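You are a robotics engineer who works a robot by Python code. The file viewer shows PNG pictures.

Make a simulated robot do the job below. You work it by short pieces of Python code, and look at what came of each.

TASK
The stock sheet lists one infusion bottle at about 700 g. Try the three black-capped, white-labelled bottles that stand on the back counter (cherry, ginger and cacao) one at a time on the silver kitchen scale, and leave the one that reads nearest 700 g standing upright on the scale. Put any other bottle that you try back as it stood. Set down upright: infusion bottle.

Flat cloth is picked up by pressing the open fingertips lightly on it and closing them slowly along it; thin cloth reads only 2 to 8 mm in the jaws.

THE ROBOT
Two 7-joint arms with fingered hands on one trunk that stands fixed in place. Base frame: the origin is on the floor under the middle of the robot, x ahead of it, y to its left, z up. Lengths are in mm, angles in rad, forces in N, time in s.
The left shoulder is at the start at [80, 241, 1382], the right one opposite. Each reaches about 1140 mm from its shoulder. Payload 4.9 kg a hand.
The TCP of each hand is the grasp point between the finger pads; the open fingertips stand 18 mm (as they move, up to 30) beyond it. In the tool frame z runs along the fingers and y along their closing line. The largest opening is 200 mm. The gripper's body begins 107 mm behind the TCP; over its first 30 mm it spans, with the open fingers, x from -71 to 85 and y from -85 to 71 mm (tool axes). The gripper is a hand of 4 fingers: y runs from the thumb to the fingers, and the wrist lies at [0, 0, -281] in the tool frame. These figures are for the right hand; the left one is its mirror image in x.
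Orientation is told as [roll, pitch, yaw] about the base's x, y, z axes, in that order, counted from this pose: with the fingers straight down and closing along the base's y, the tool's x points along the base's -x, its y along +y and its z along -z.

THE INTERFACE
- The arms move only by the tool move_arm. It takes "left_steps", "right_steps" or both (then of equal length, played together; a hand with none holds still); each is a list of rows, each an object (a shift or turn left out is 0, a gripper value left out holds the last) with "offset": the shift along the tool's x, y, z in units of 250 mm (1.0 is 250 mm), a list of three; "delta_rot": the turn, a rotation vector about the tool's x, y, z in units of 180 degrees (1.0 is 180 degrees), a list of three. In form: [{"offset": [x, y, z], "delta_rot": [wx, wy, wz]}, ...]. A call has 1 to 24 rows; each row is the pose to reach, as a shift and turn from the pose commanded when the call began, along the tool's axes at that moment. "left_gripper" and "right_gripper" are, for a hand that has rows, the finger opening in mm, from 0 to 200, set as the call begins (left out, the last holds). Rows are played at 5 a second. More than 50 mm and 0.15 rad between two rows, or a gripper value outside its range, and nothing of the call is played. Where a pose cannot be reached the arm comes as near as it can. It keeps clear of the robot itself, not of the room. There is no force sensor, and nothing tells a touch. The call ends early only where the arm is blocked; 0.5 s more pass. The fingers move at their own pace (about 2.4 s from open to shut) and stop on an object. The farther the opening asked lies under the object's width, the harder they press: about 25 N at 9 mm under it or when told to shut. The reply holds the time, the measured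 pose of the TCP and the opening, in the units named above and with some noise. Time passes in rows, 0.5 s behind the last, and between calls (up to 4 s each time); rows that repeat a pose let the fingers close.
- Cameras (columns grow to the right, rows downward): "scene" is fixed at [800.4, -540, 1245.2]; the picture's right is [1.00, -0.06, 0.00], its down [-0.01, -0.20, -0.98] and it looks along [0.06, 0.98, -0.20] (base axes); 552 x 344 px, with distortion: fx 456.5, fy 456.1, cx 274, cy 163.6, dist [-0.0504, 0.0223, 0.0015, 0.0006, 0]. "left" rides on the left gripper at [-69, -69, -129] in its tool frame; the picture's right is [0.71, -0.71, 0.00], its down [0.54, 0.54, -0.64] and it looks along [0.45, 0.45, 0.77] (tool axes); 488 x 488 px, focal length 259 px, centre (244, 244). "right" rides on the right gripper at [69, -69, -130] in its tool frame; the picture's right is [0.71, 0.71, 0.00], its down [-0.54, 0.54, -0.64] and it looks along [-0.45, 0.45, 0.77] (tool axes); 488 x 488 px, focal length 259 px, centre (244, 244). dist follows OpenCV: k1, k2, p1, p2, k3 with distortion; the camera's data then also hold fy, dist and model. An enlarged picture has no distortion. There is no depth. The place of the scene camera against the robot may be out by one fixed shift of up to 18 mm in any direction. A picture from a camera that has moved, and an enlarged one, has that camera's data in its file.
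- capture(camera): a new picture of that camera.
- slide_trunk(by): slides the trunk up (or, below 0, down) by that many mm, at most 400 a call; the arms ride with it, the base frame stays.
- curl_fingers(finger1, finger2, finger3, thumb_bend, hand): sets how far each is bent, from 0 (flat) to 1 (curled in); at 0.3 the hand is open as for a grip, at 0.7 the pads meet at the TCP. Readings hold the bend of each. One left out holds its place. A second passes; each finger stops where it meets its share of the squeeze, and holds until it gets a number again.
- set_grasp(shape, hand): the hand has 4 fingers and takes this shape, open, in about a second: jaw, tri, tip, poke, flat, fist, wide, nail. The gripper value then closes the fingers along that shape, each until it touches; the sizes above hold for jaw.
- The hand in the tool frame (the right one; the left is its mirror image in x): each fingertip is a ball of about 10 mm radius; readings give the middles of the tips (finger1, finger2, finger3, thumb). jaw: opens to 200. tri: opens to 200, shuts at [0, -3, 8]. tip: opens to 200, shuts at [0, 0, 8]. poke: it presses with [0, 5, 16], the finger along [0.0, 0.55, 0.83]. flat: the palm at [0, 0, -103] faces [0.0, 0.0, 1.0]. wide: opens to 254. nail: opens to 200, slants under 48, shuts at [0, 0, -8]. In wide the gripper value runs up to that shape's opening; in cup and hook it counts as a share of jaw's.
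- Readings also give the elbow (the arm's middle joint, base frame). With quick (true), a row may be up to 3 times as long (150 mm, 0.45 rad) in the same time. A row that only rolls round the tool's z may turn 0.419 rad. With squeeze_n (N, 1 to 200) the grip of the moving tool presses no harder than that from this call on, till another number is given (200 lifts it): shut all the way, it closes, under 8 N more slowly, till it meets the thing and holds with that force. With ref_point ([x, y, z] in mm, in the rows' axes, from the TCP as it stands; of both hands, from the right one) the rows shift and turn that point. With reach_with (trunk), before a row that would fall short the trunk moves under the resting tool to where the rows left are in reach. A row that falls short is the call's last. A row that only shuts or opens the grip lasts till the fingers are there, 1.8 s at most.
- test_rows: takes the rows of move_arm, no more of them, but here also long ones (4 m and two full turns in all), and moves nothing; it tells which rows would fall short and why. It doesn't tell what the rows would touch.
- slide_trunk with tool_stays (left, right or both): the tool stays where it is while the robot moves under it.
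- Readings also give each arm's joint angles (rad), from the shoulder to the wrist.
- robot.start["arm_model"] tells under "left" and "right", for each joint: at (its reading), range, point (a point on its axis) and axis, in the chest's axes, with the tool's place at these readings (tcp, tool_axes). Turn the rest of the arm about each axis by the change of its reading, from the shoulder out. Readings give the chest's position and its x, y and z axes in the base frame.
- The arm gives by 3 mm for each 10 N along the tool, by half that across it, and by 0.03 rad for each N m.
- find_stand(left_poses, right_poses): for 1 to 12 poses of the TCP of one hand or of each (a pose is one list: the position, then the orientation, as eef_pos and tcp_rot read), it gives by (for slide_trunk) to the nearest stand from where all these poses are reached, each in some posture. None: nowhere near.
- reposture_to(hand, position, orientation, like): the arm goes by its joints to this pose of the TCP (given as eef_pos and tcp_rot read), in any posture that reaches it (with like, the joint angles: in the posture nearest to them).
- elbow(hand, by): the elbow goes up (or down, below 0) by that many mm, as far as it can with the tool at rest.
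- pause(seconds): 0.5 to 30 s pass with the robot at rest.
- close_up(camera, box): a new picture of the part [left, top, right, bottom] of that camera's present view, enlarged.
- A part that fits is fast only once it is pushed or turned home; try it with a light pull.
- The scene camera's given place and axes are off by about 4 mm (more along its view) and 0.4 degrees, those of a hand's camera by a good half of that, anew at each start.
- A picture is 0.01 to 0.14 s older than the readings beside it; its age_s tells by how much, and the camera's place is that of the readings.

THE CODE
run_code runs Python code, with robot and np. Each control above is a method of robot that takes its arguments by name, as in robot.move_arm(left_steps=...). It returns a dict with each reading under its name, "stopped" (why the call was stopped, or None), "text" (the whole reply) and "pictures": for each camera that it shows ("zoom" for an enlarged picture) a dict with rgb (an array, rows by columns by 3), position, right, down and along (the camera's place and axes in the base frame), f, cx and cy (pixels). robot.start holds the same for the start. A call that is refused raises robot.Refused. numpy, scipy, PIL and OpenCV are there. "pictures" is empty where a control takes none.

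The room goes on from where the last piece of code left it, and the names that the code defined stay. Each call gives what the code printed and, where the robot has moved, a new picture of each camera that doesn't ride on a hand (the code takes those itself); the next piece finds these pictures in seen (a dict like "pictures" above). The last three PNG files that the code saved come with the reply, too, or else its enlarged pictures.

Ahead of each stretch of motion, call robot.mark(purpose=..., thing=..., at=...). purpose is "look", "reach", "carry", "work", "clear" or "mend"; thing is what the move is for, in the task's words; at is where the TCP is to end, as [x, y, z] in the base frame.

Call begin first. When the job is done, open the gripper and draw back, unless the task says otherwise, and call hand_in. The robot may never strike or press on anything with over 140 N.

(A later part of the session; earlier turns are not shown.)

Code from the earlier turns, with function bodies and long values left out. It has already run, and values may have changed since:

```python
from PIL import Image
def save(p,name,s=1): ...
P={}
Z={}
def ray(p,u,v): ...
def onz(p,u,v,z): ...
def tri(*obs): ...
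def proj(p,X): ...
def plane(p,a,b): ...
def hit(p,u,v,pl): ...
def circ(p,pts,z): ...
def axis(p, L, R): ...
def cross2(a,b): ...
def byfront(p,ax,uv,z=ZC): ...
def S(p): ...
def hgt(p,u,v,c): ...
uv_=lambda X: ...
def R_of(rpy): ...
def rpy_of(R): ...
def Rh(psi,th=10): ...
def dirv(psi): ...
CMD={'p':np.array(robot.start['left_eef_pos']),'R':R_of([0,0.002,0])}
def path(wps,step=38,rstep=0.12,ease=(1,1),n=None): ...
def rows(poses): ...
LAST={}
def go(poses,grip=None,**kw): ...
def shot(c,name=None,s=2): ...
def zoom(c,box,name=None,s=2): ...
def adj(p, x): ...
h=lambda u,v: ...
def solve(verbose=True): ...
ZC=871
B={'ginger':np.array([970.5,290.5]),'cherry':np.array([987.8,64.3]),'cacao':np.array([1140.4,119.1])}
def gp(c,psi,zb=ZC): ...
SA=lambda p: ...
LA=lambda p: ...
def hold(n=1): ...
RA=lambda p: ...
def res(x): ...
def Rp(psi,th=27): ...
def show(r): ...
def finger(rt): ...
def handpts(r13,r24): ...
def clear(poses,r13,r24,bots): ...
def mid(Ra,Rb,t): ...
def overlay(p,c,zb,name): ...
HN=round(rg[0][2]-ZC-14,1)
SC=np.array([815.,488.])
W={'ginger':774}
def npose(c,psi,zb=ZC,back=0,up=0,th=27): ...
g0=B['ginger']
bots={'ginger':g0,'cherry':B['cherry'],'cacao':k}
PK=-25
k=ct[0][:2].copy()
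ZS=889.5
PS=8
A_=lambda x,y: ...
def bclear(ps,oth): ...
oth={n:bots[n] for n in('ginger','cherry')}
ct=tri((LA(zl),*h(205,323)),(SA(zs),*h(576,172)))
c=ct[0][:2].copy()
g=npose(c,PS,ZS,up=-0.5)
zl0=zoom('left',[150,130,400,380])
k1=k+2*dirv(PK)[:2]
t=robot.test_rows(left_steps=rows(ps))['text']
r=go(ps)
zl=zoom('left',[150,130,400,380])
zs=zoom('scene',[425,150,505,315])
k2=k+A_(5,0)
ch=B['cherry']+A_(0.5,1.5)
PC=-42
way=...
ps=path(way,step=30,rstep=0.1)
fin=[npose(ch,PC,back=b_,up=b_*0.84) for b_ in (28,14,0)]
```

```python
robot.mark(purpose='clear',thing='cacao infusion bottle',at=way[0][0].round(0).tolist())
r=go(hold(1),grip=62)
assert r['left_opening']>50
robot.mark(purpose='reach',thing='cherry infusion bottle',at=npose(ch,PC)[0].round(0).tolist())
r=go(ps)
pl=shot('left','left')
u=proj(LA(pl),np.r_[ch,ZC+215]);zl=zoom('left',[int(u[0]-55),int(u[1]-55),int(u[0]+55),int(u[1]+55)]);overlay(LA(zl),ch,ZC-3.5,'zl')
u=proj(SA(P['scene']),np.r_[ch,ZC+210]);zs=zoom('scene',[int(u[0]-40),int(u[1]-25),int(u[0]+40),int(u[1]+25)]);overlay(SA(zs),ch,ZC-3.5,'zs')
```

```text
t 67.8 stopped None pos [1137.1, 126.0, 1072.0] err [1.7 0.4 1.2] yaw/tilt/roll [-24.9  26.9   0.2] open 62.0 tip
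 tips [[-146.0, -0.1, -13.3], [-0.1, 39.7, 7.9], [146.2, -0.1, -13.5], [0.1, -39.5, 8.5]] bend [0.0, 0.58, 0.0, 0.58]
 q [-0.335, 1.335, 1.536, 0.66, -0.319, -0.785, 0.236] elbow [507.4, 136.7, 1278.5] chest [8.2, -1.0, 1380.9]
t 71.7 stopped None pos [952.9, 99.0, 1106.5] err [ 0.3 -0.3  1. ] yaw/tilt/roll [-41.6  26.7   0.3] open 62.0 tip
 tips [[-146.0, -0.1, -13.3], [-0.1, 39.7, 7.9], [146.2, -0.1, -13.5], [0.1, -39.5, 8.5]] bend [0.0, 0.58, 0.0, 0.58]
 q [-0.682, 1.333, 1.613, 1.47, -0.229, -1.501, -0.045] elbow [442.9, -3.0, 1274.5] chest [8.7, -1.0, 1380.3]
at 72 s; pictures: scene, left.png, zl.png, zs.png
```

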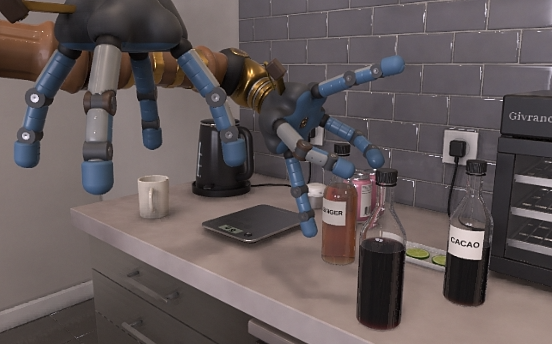

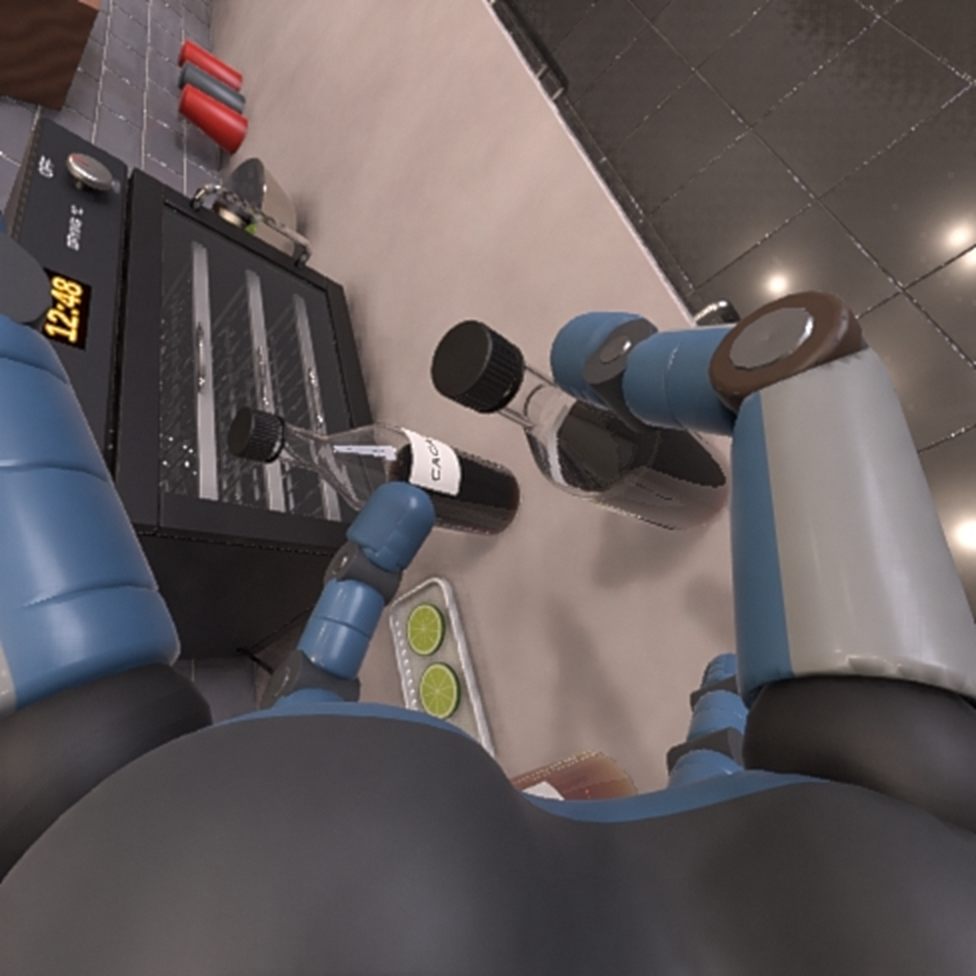

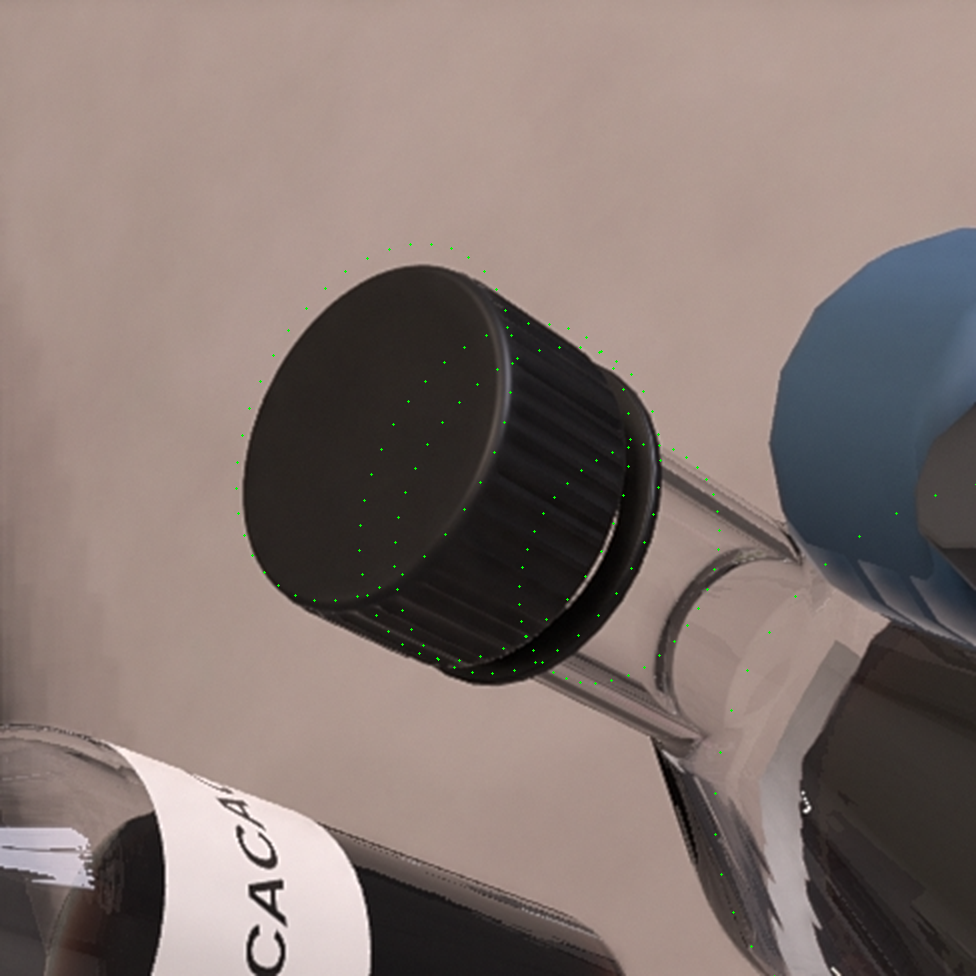

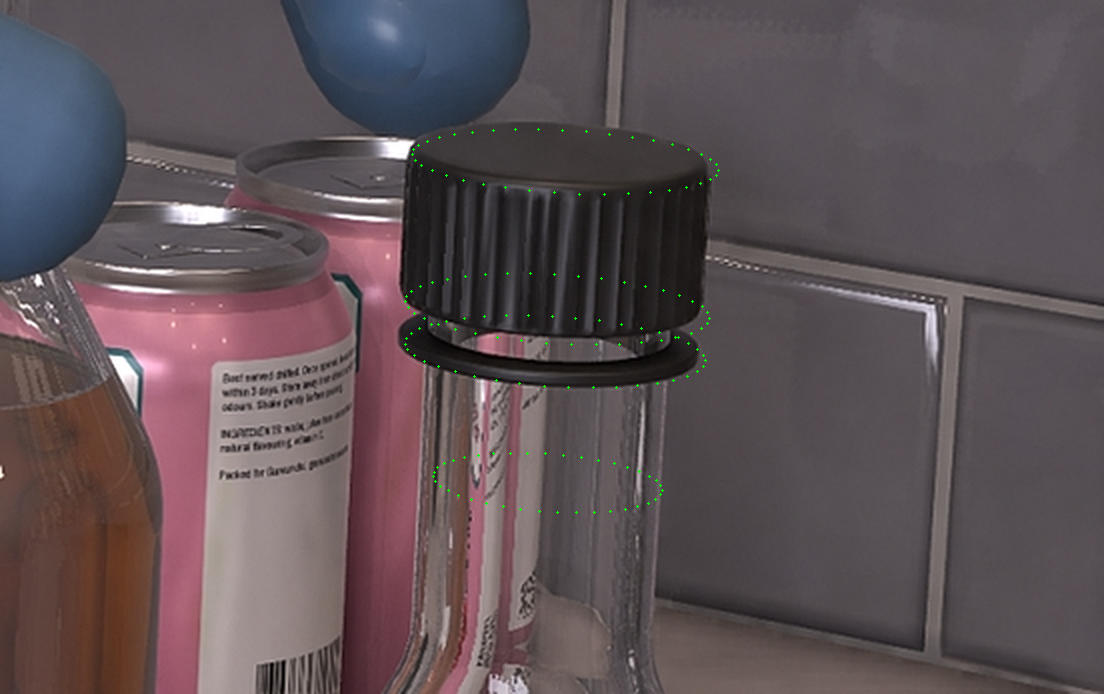

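```python
ct=tri((LA(zl),*h(376,435)),(SA(zs),*h(560,157)));print(ct)
ch=ct[0][:2].copy();B['cherry']=ch
r=go([npose(ch,PC,back=b_,up=b_*0.84-0.5) for b_ in (34,23,12,4,0)])
Rm=R_of(LAST['left_tcp_rot']);pm=np.array(LAST['left_eef_pos'])
nt=Rm.T@(np.r_[ch,ZC+HN]-pm);print('neck in tool',nt.round(1))
assert abs(nt[1]+1)<2.6 and 7.5<nt[2]<12
r=go(hold(5),grip=0)
zl0=zoom('left',[150,130,400,380]);overlay(LA(zl0),ch,ZC-3.5,'zl0')
assert 14<r['left_opening']<26
robot.mark(purpose='carry',thing='cherry infusion bottle',at=npose(SC,8,ZS)[0].round(0).tolist())
r=go([npose(ch,PC,up=u) for u in (3,9,17,24)])
zl=zoom('left',[150,130,400,380]);overlay(LA(zl),ch,ZC-3.5+24,'zl');zs=zoom('scene',[300,130,480,335]);overlay(SA(zs),ch,ZC-3.5+24,'zs')
```

```text
(array([ 987.8,   66.6, 1101.3]), [0.5, 0.5])
t 73.0 stopped None pos [981.6, 74.1, 1071.6] err [-0.2  0.8  0.6] yaw/tilt/roll [-41.8  27.    0.2] open 62.0 tip
 tips [[-146.0, -0.1, -13.3], [-0.1, 39.7, 7.9], [146.2, -0.1, -13.5], [0.1, -39.5, 8.5]] bend [0.0, 0.58, 0.0, 0.58]
 q [-0.651, 1.3, 1.618, 1.319, -0.202, -1.384, -0.037] elbow [446.2, 11.2, 1256.4] chest [8.8, -1.0, 1380.3]
neck in tool [-0.3 -1.5 10.7]
t 76.4 stopped None pos [982.4, 72.3, 1070.8] err [ 0.6 -1.  -0.2] yaw/tilt/roll [-41.8  27.    0.2] open 19.9 tip
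 tips [[-115.5, -0.5, 6.5], [0.1, 16.3, 8.2], [117.0, 0.1, 6.0], [-0.7, -19.9, 7.3]] bend [0.26, 0.68, 0.25, 0.65]
 q [-0.651, 1.306, 1.63, 1.316, -0.209, -1.379, -0.047] elbow [447.1, 12.4, 1263.5] chest [7.7, -1.7, 1382.7]
t 77.5 stopped None pos [982.9, 73.1, 1096.2] err [ 1.1 -0.2  0.7] yaw/tilt/roll [-41.8  27.1   0.3] open 20.0 tip
 tips [[-115.5, -0.5, 6.5], [4.3, 16.6, 6.3], [115.2, -0.2, 6.6], [0.6, -20.6, 8.3]] bend [0.26, 0.68, 0.26, 0.65]
 q [-0.66, 1.328, 1.606, 1.344, -0.229, -1.401, -0.021] elbow [449.9, 10.3, 1272.4] chest [7.8, -2.1, 1382.5]
at 78 s; pictures: scene, zl0.png, zl.png, zs.png
```

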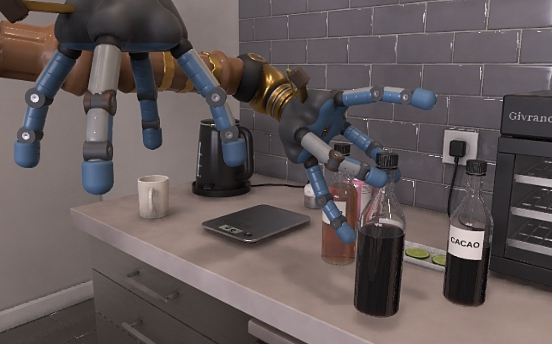

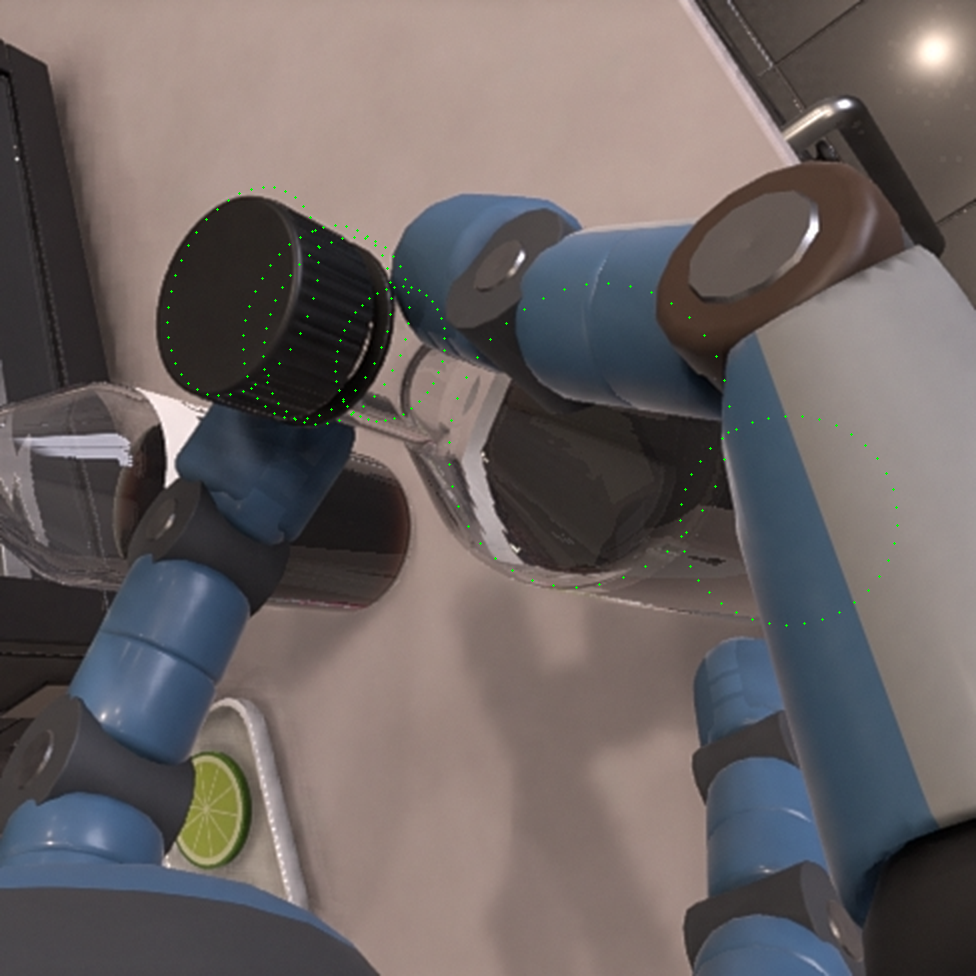

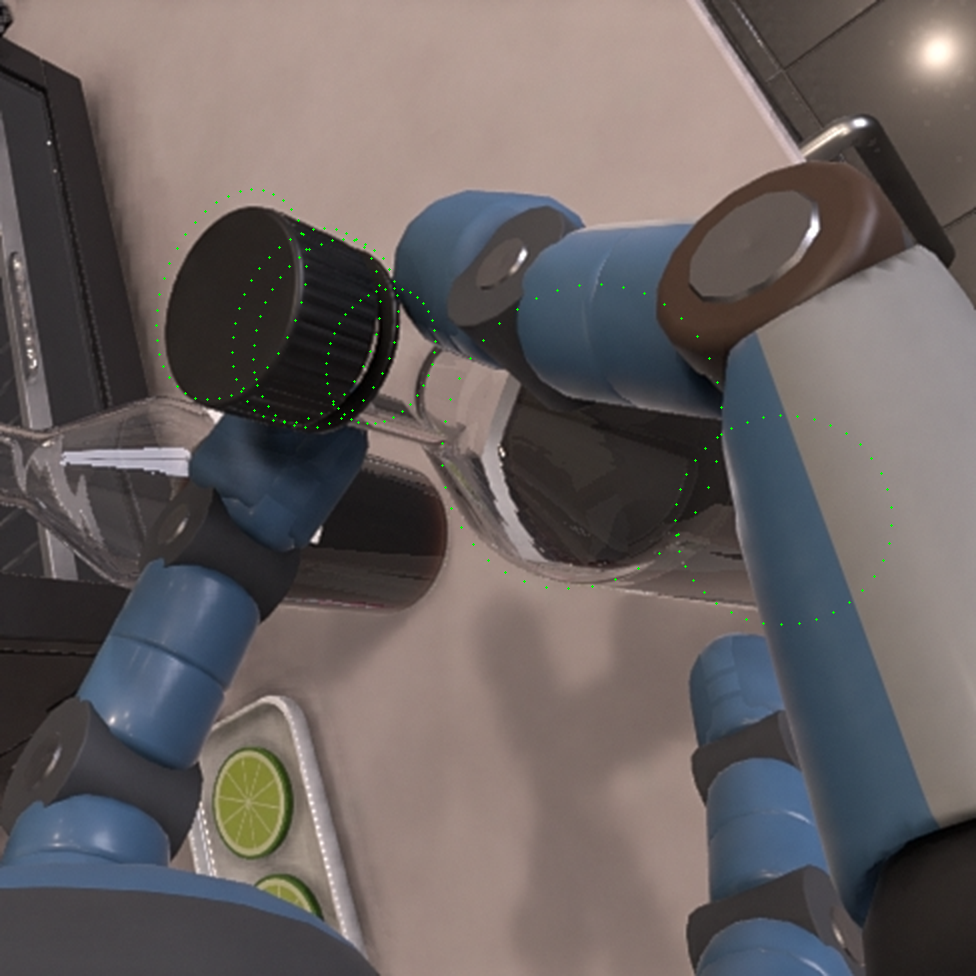

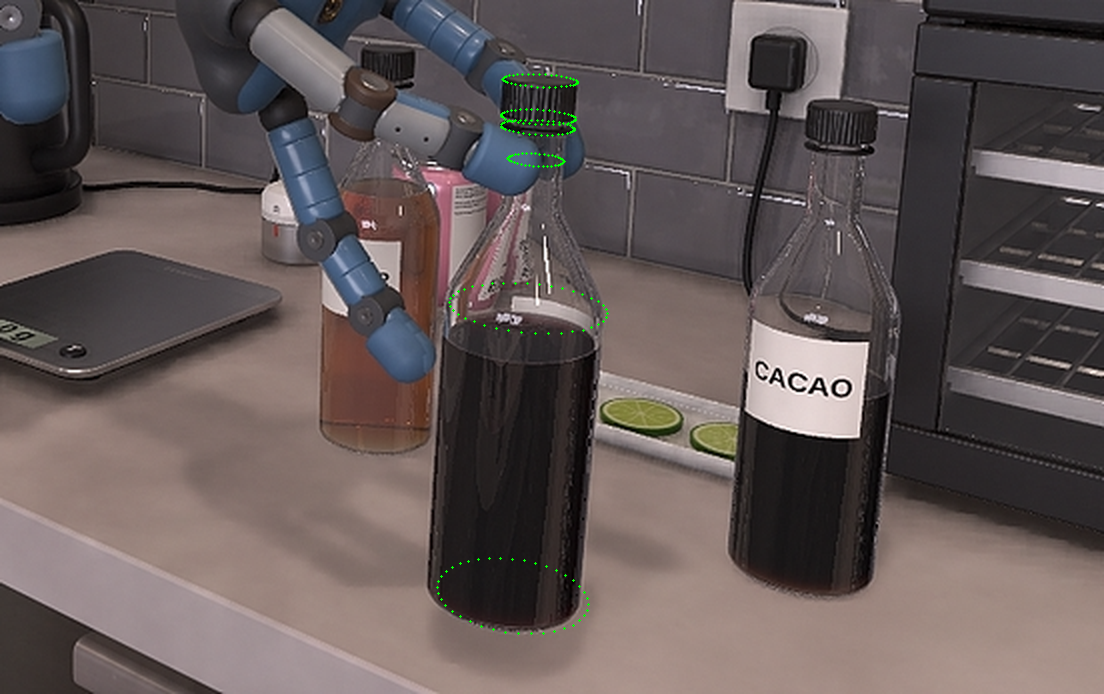

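```python
PS=0
way=[npose(A_(935,120),-36,up=50),npose(A_(868,222),-24,up=60),npose(A_(832,350),-10,up=60),npose(SC+[1,-18],PS,ZS,up=27),npose(SC,PS,ZS,up=10)]
ps=path(way,step=32,rstep=0.08)+[npose(SC,PS,ZS,up=5),npose(SC,PS,ZS,up=2),npose(SC,PS,ZS,up=0)]
oth={n:bots[n] for n in('ginger','cacao')}
print(len(ps));clear(ps,120,21,oth);bclear(ps,oth)
t=robot.test_rows(left_steps=rows(ps))['text'];print(t)
assert len(ps)<=24 and t.startswith('every')
assert min(np.linalg.norm((p+8*R[:,2])[:2]-g0) for p,R in ps)>66+30
r=go(ps)
zl=zoom('left',[150,130,400,380]);overlay(LA(zl),SC,ZS-3.5,'zl');zs=zoom('scene',[190,110,340,260]);overlay(SA(zs),SC,ZS-3.5,'zs')
```

```text
21
  ginger [86, 85, 79, 69, 69, 73, 76, 78, 86, 100, 115, 126, 142, 160, 181, 195, 201, 203, 203, 202, 201]
  cacao [121, 137, 158, 182, 207, 227, 245, 263, 283, 304, 327, 350, 374, 398, 420, 433, 437, 439, 438, 437, 437]
  counter [103, 112, 122, 127, 131, 133, 135, 135, 135, 135, 135, 135, 133, 130, 124, 117, 108, 103, 98, 95, 93]
  bottle- ginger [149, 135, 116, 97, 81, 68, 60, 55, 56, 63, 76, 93, 113, 136, 160, 177, 184, 187, 187, 187, 187]
  bottle- cacao [107, 118, 136, 156, 177, 199, 222, 243, 265, 287, 310, 332, 356, 380, 404, 420, 426, 429, 429, 429, 429]
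every row is in reach
left fingertips at the last pose, as now bent (base frame): [[864.0, 489.0, 1191.0], [811.0, 505.0, 1084.0], [760.0, 489.0, 985.0], [813.0, 468.0, 1086.0]]
t 82.1 stopped None pos [806.3, 490.8, 1089.3] err [ 0.2  1.8 -0.7] yaw/tilt/roll [-0.1 27.  -0.1] open 20.0 tip
 tips [[-115.5, -0.5, 6.5], [0.4, 16.3, 7.7], [115.2, -0.2, 6.6], [0.6, -20.6, 8.3]] bend [0.26, 0.68, 0.26, 0.65]
 q [-0.471, 1.286, 1.726, 1.941, -0.145, -1.489, 0.0] elbow [479.4, 84.8, 1250.9] chest [6.9, -0.3, 1380.6]
at 82 s; pictures: scene, zl.png, zs.png
```

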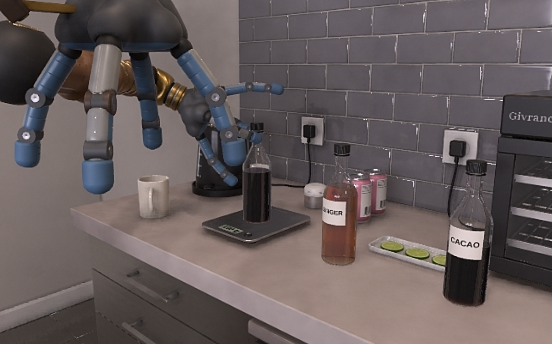

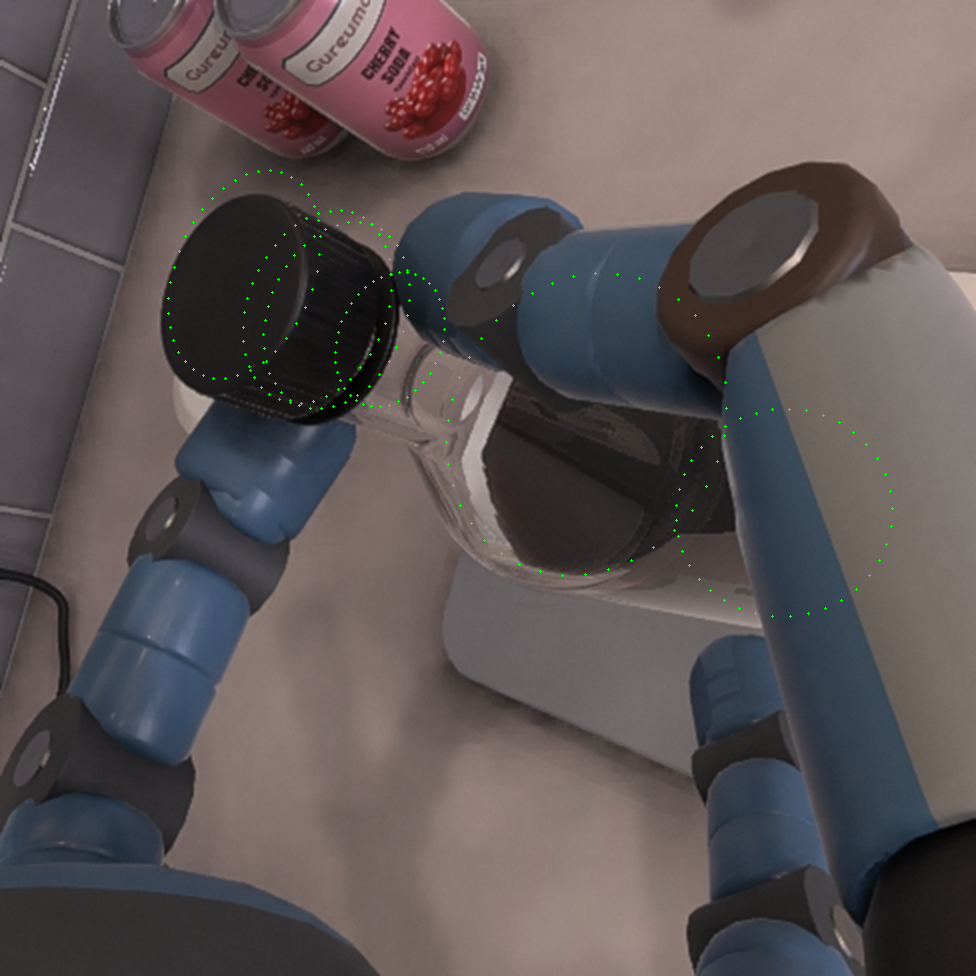

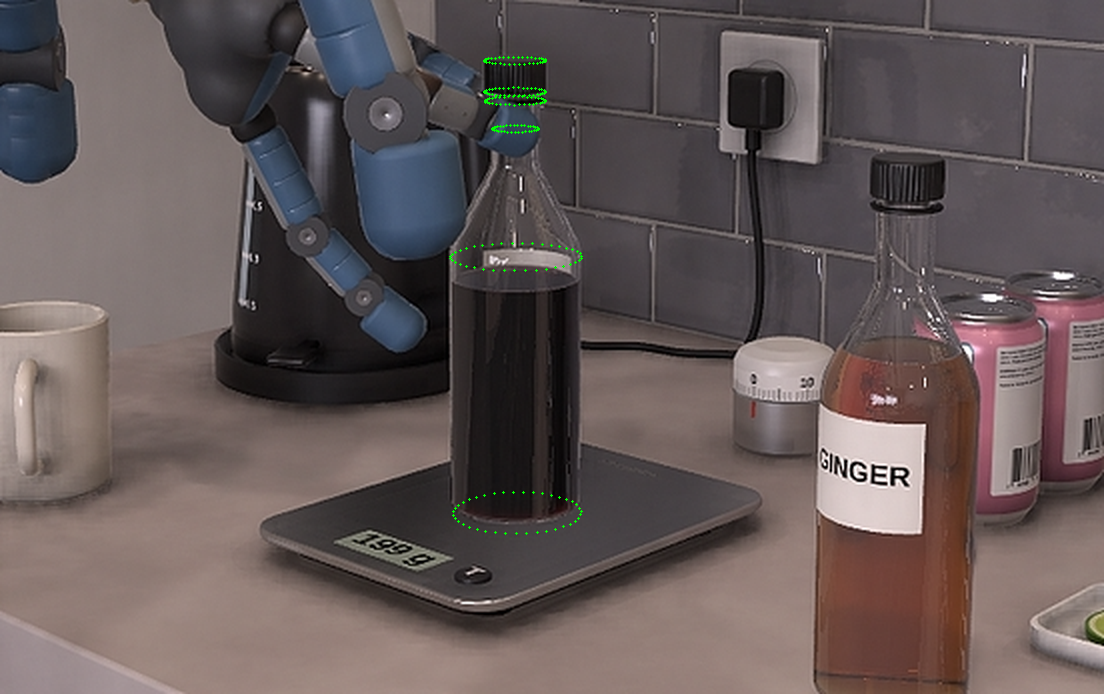

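```python
robot.mark(purpose='clear',thing='cherry infusion bottle',at=CMD['p'].round(0).tolist())
r=go(hold(1),grip=70)
d1=zoom('scene',[205,212,265,248])
r=robot.pause(seconds=1.2);show(r)
d2=zoom('scene',[205,212,265,248])
Image.fromarray(np.concatenate([d1['rgb'],d2['rgb']],1)).save('d.png')
zl=zoom('left',[150,130,400,380]);overlay(LA(zl),SC,ZS-3.5,'zl')
```

```text
t 84.5 stopped None pos [806.3, 488.5, 1089.3] err [ 0.2 -0.5 -0.7] yaw/tilt/roll [-0.1 27.  -0.1] open 71.6 tip
 tips [[-146.0, -0.6, -13.1], [0.5, 44.8, 8.5], [143.5, -0.1, -10.1], [0.4, -44.6, 8.4]] bend [0.0, 0.56, 0.0, 0.55]
 q [-0.475, 1.286, 1.726, 1.939, -0.145, -1.485, 0.002] elbow [479.4, 81.3, 1246.4] chest [6.4, -0.7, 1380.6]
t 85.7 stopped None pos [806.3, 488.7, 1089.3] err [ 0.2 -0.3 -0.7] yaw/tilt/roll [-0.1 27.  -0.1] open 71.6 tip
 tips [[-146.0, -0.6, -13.1], [0.5, 44.8, 8.5], [138.6, 0.2, -7.8], [0.4, -44.6, 8.4]] bend [0.0, 0.56, 0.0, 0.55]
 q [-0.475, 1.286, 1.726, 1.939, -0.145, -1.485, 0.002] elbow [479.8, 80.7, 1247.9] chest [6.4, -0.7, 1380.6]
at 86 s; pictures: scene, d.png, zl.png
```

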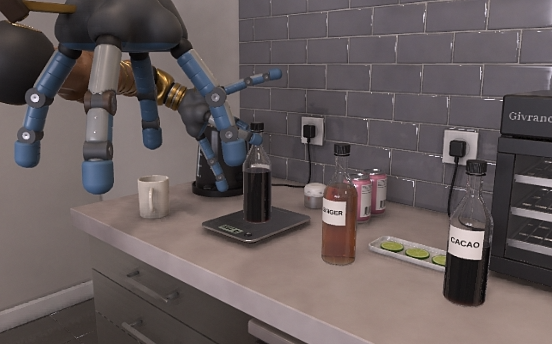

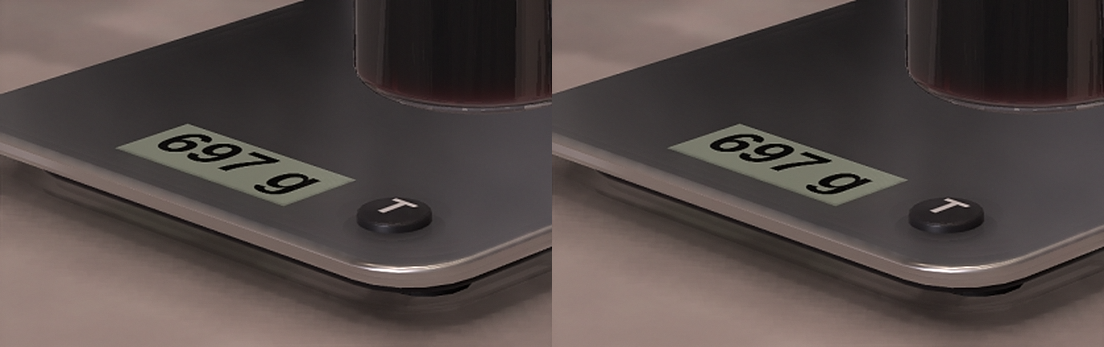

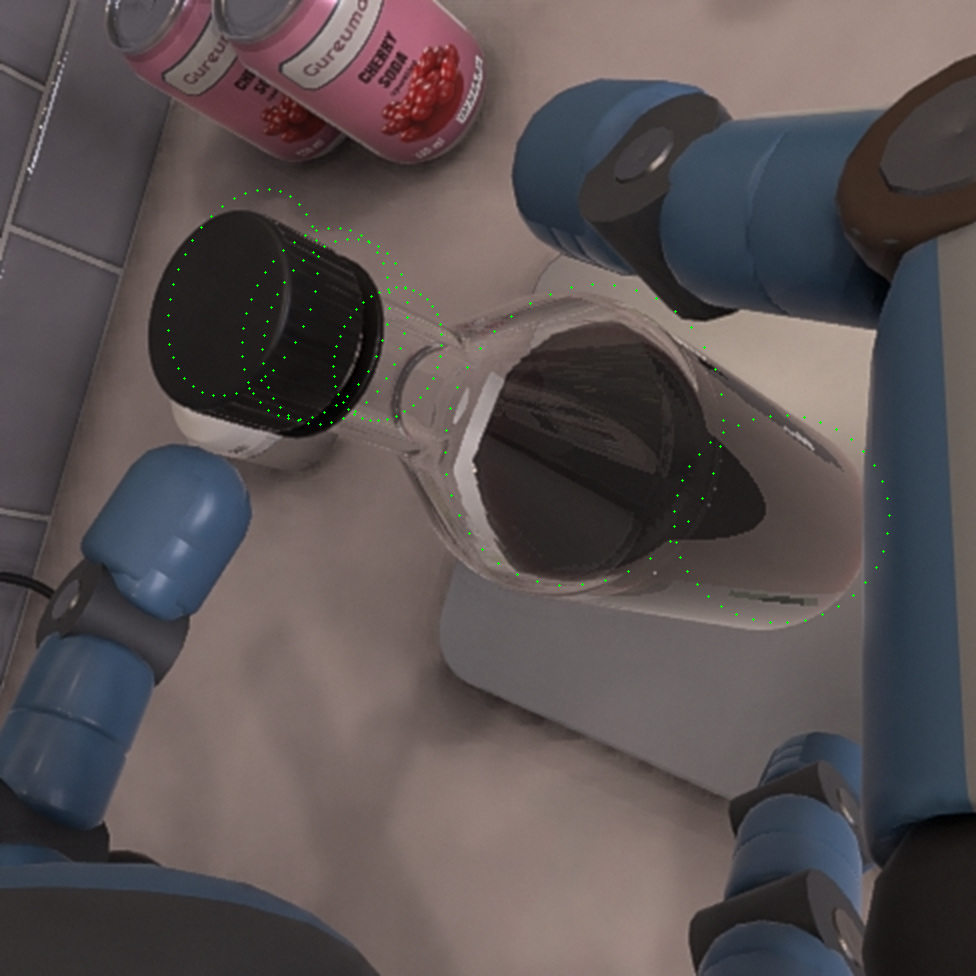

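```python
W['cherry']=697
ps=path([npose(SC,2,ZS,back=55,up=26),npose(SC,12,ZS,back=150,up=85)],step=34)
clear(ps,140,80,{'cherry':np.r_[SC,ZS]})
t=robot.test_rows(left_steps=rows(ps))['text'];print(t);assert t.startswith('every')
robot.mark(purpose='clear',thing='cherry infusion bottle',at=ps[-1][0].round(0).tolist())
r=go(ps,grip=200)
fs=shot('scene')
Image.fromarray(np.concatenate([P['scene']['rgb'],fs['rgb']],0)).resize((828,1032),Image.LANCZOS).save('cmp.png')
za=zoom('scene',[300,130,500,340]);zb=zoom('scene',[190,110,340,260],'zb')
Image.fromarray(np.concatenate([Z['a']['rgb'],za['rgb']],1)).save('cmp2.png')
```

```text
cherry [42, 59, 73, 92, 116, 134, 145, 150]
  counter [84, 94, 108, 125, 141, 154, 161, 165]
every row is in reach
left fingertips at the last pose, as now bent (base frame): [[712.0, 467.0, 1311.0], [657.0, 501.0, 1171.0], [591.0, 441.0, 1054.0], [676.0, 413.0, 1171.0]]
t 88.2 stopped None pos [658.6, 455.3, 1174.6] err [-0.8 -0.6 -0.4] yaw/tilt/roll [11.8 26.9 -0.1] open 200.0 tip
 tips [[-146.0, -0.6, -13.1], [-0.2, 110.4, 6.9], [139.9, 0.5, -8.2], [-0.2, -109.7, 8.0]] bend [0.0, 0.3, 0.0, 0.3]
 q [-0.698, 1.381, 1.716, 2.44, -0.23, -1.571, 0.061] elbow [444.3, -8.4, 1289.3] chest [6.0, 0.6, 1382.2]
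at 88 s; pictures: scene, cmp.png, zb.png, cmp2.png
```

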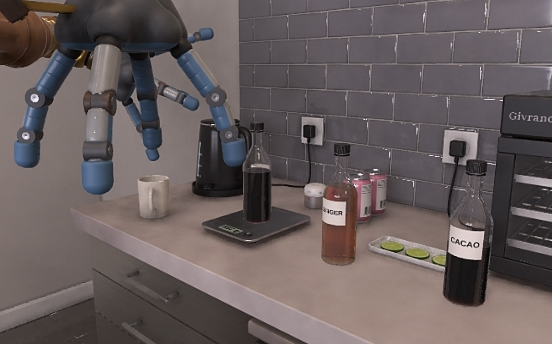

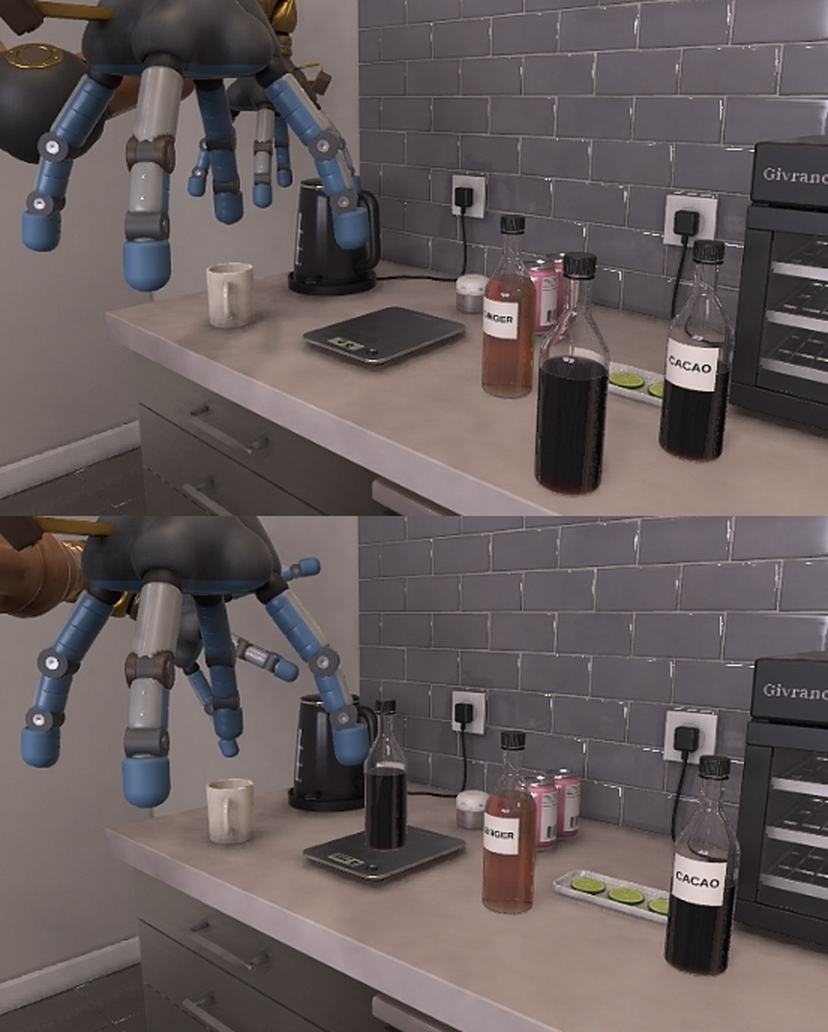

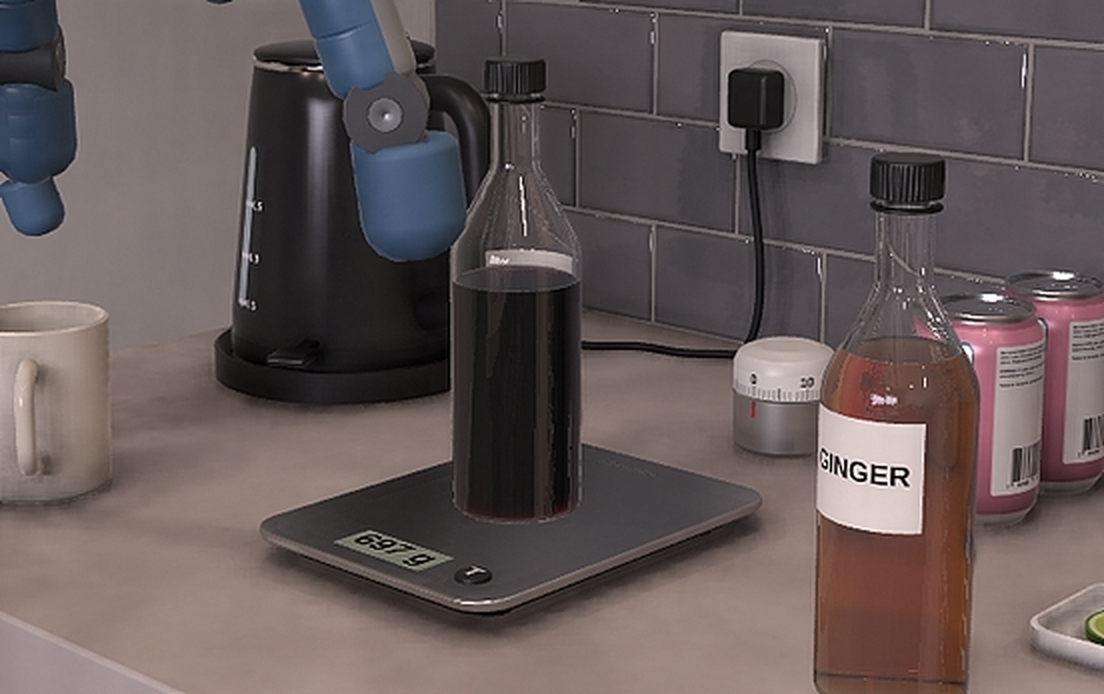

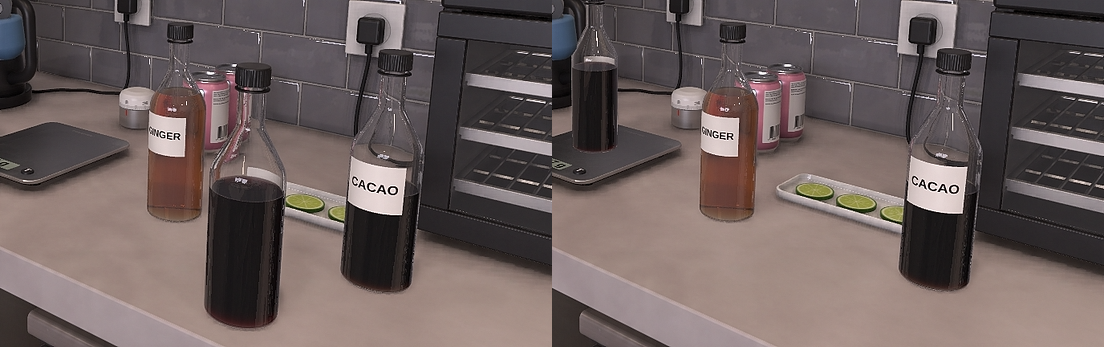

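Request:
hand_in()

```text
Handed in.
```

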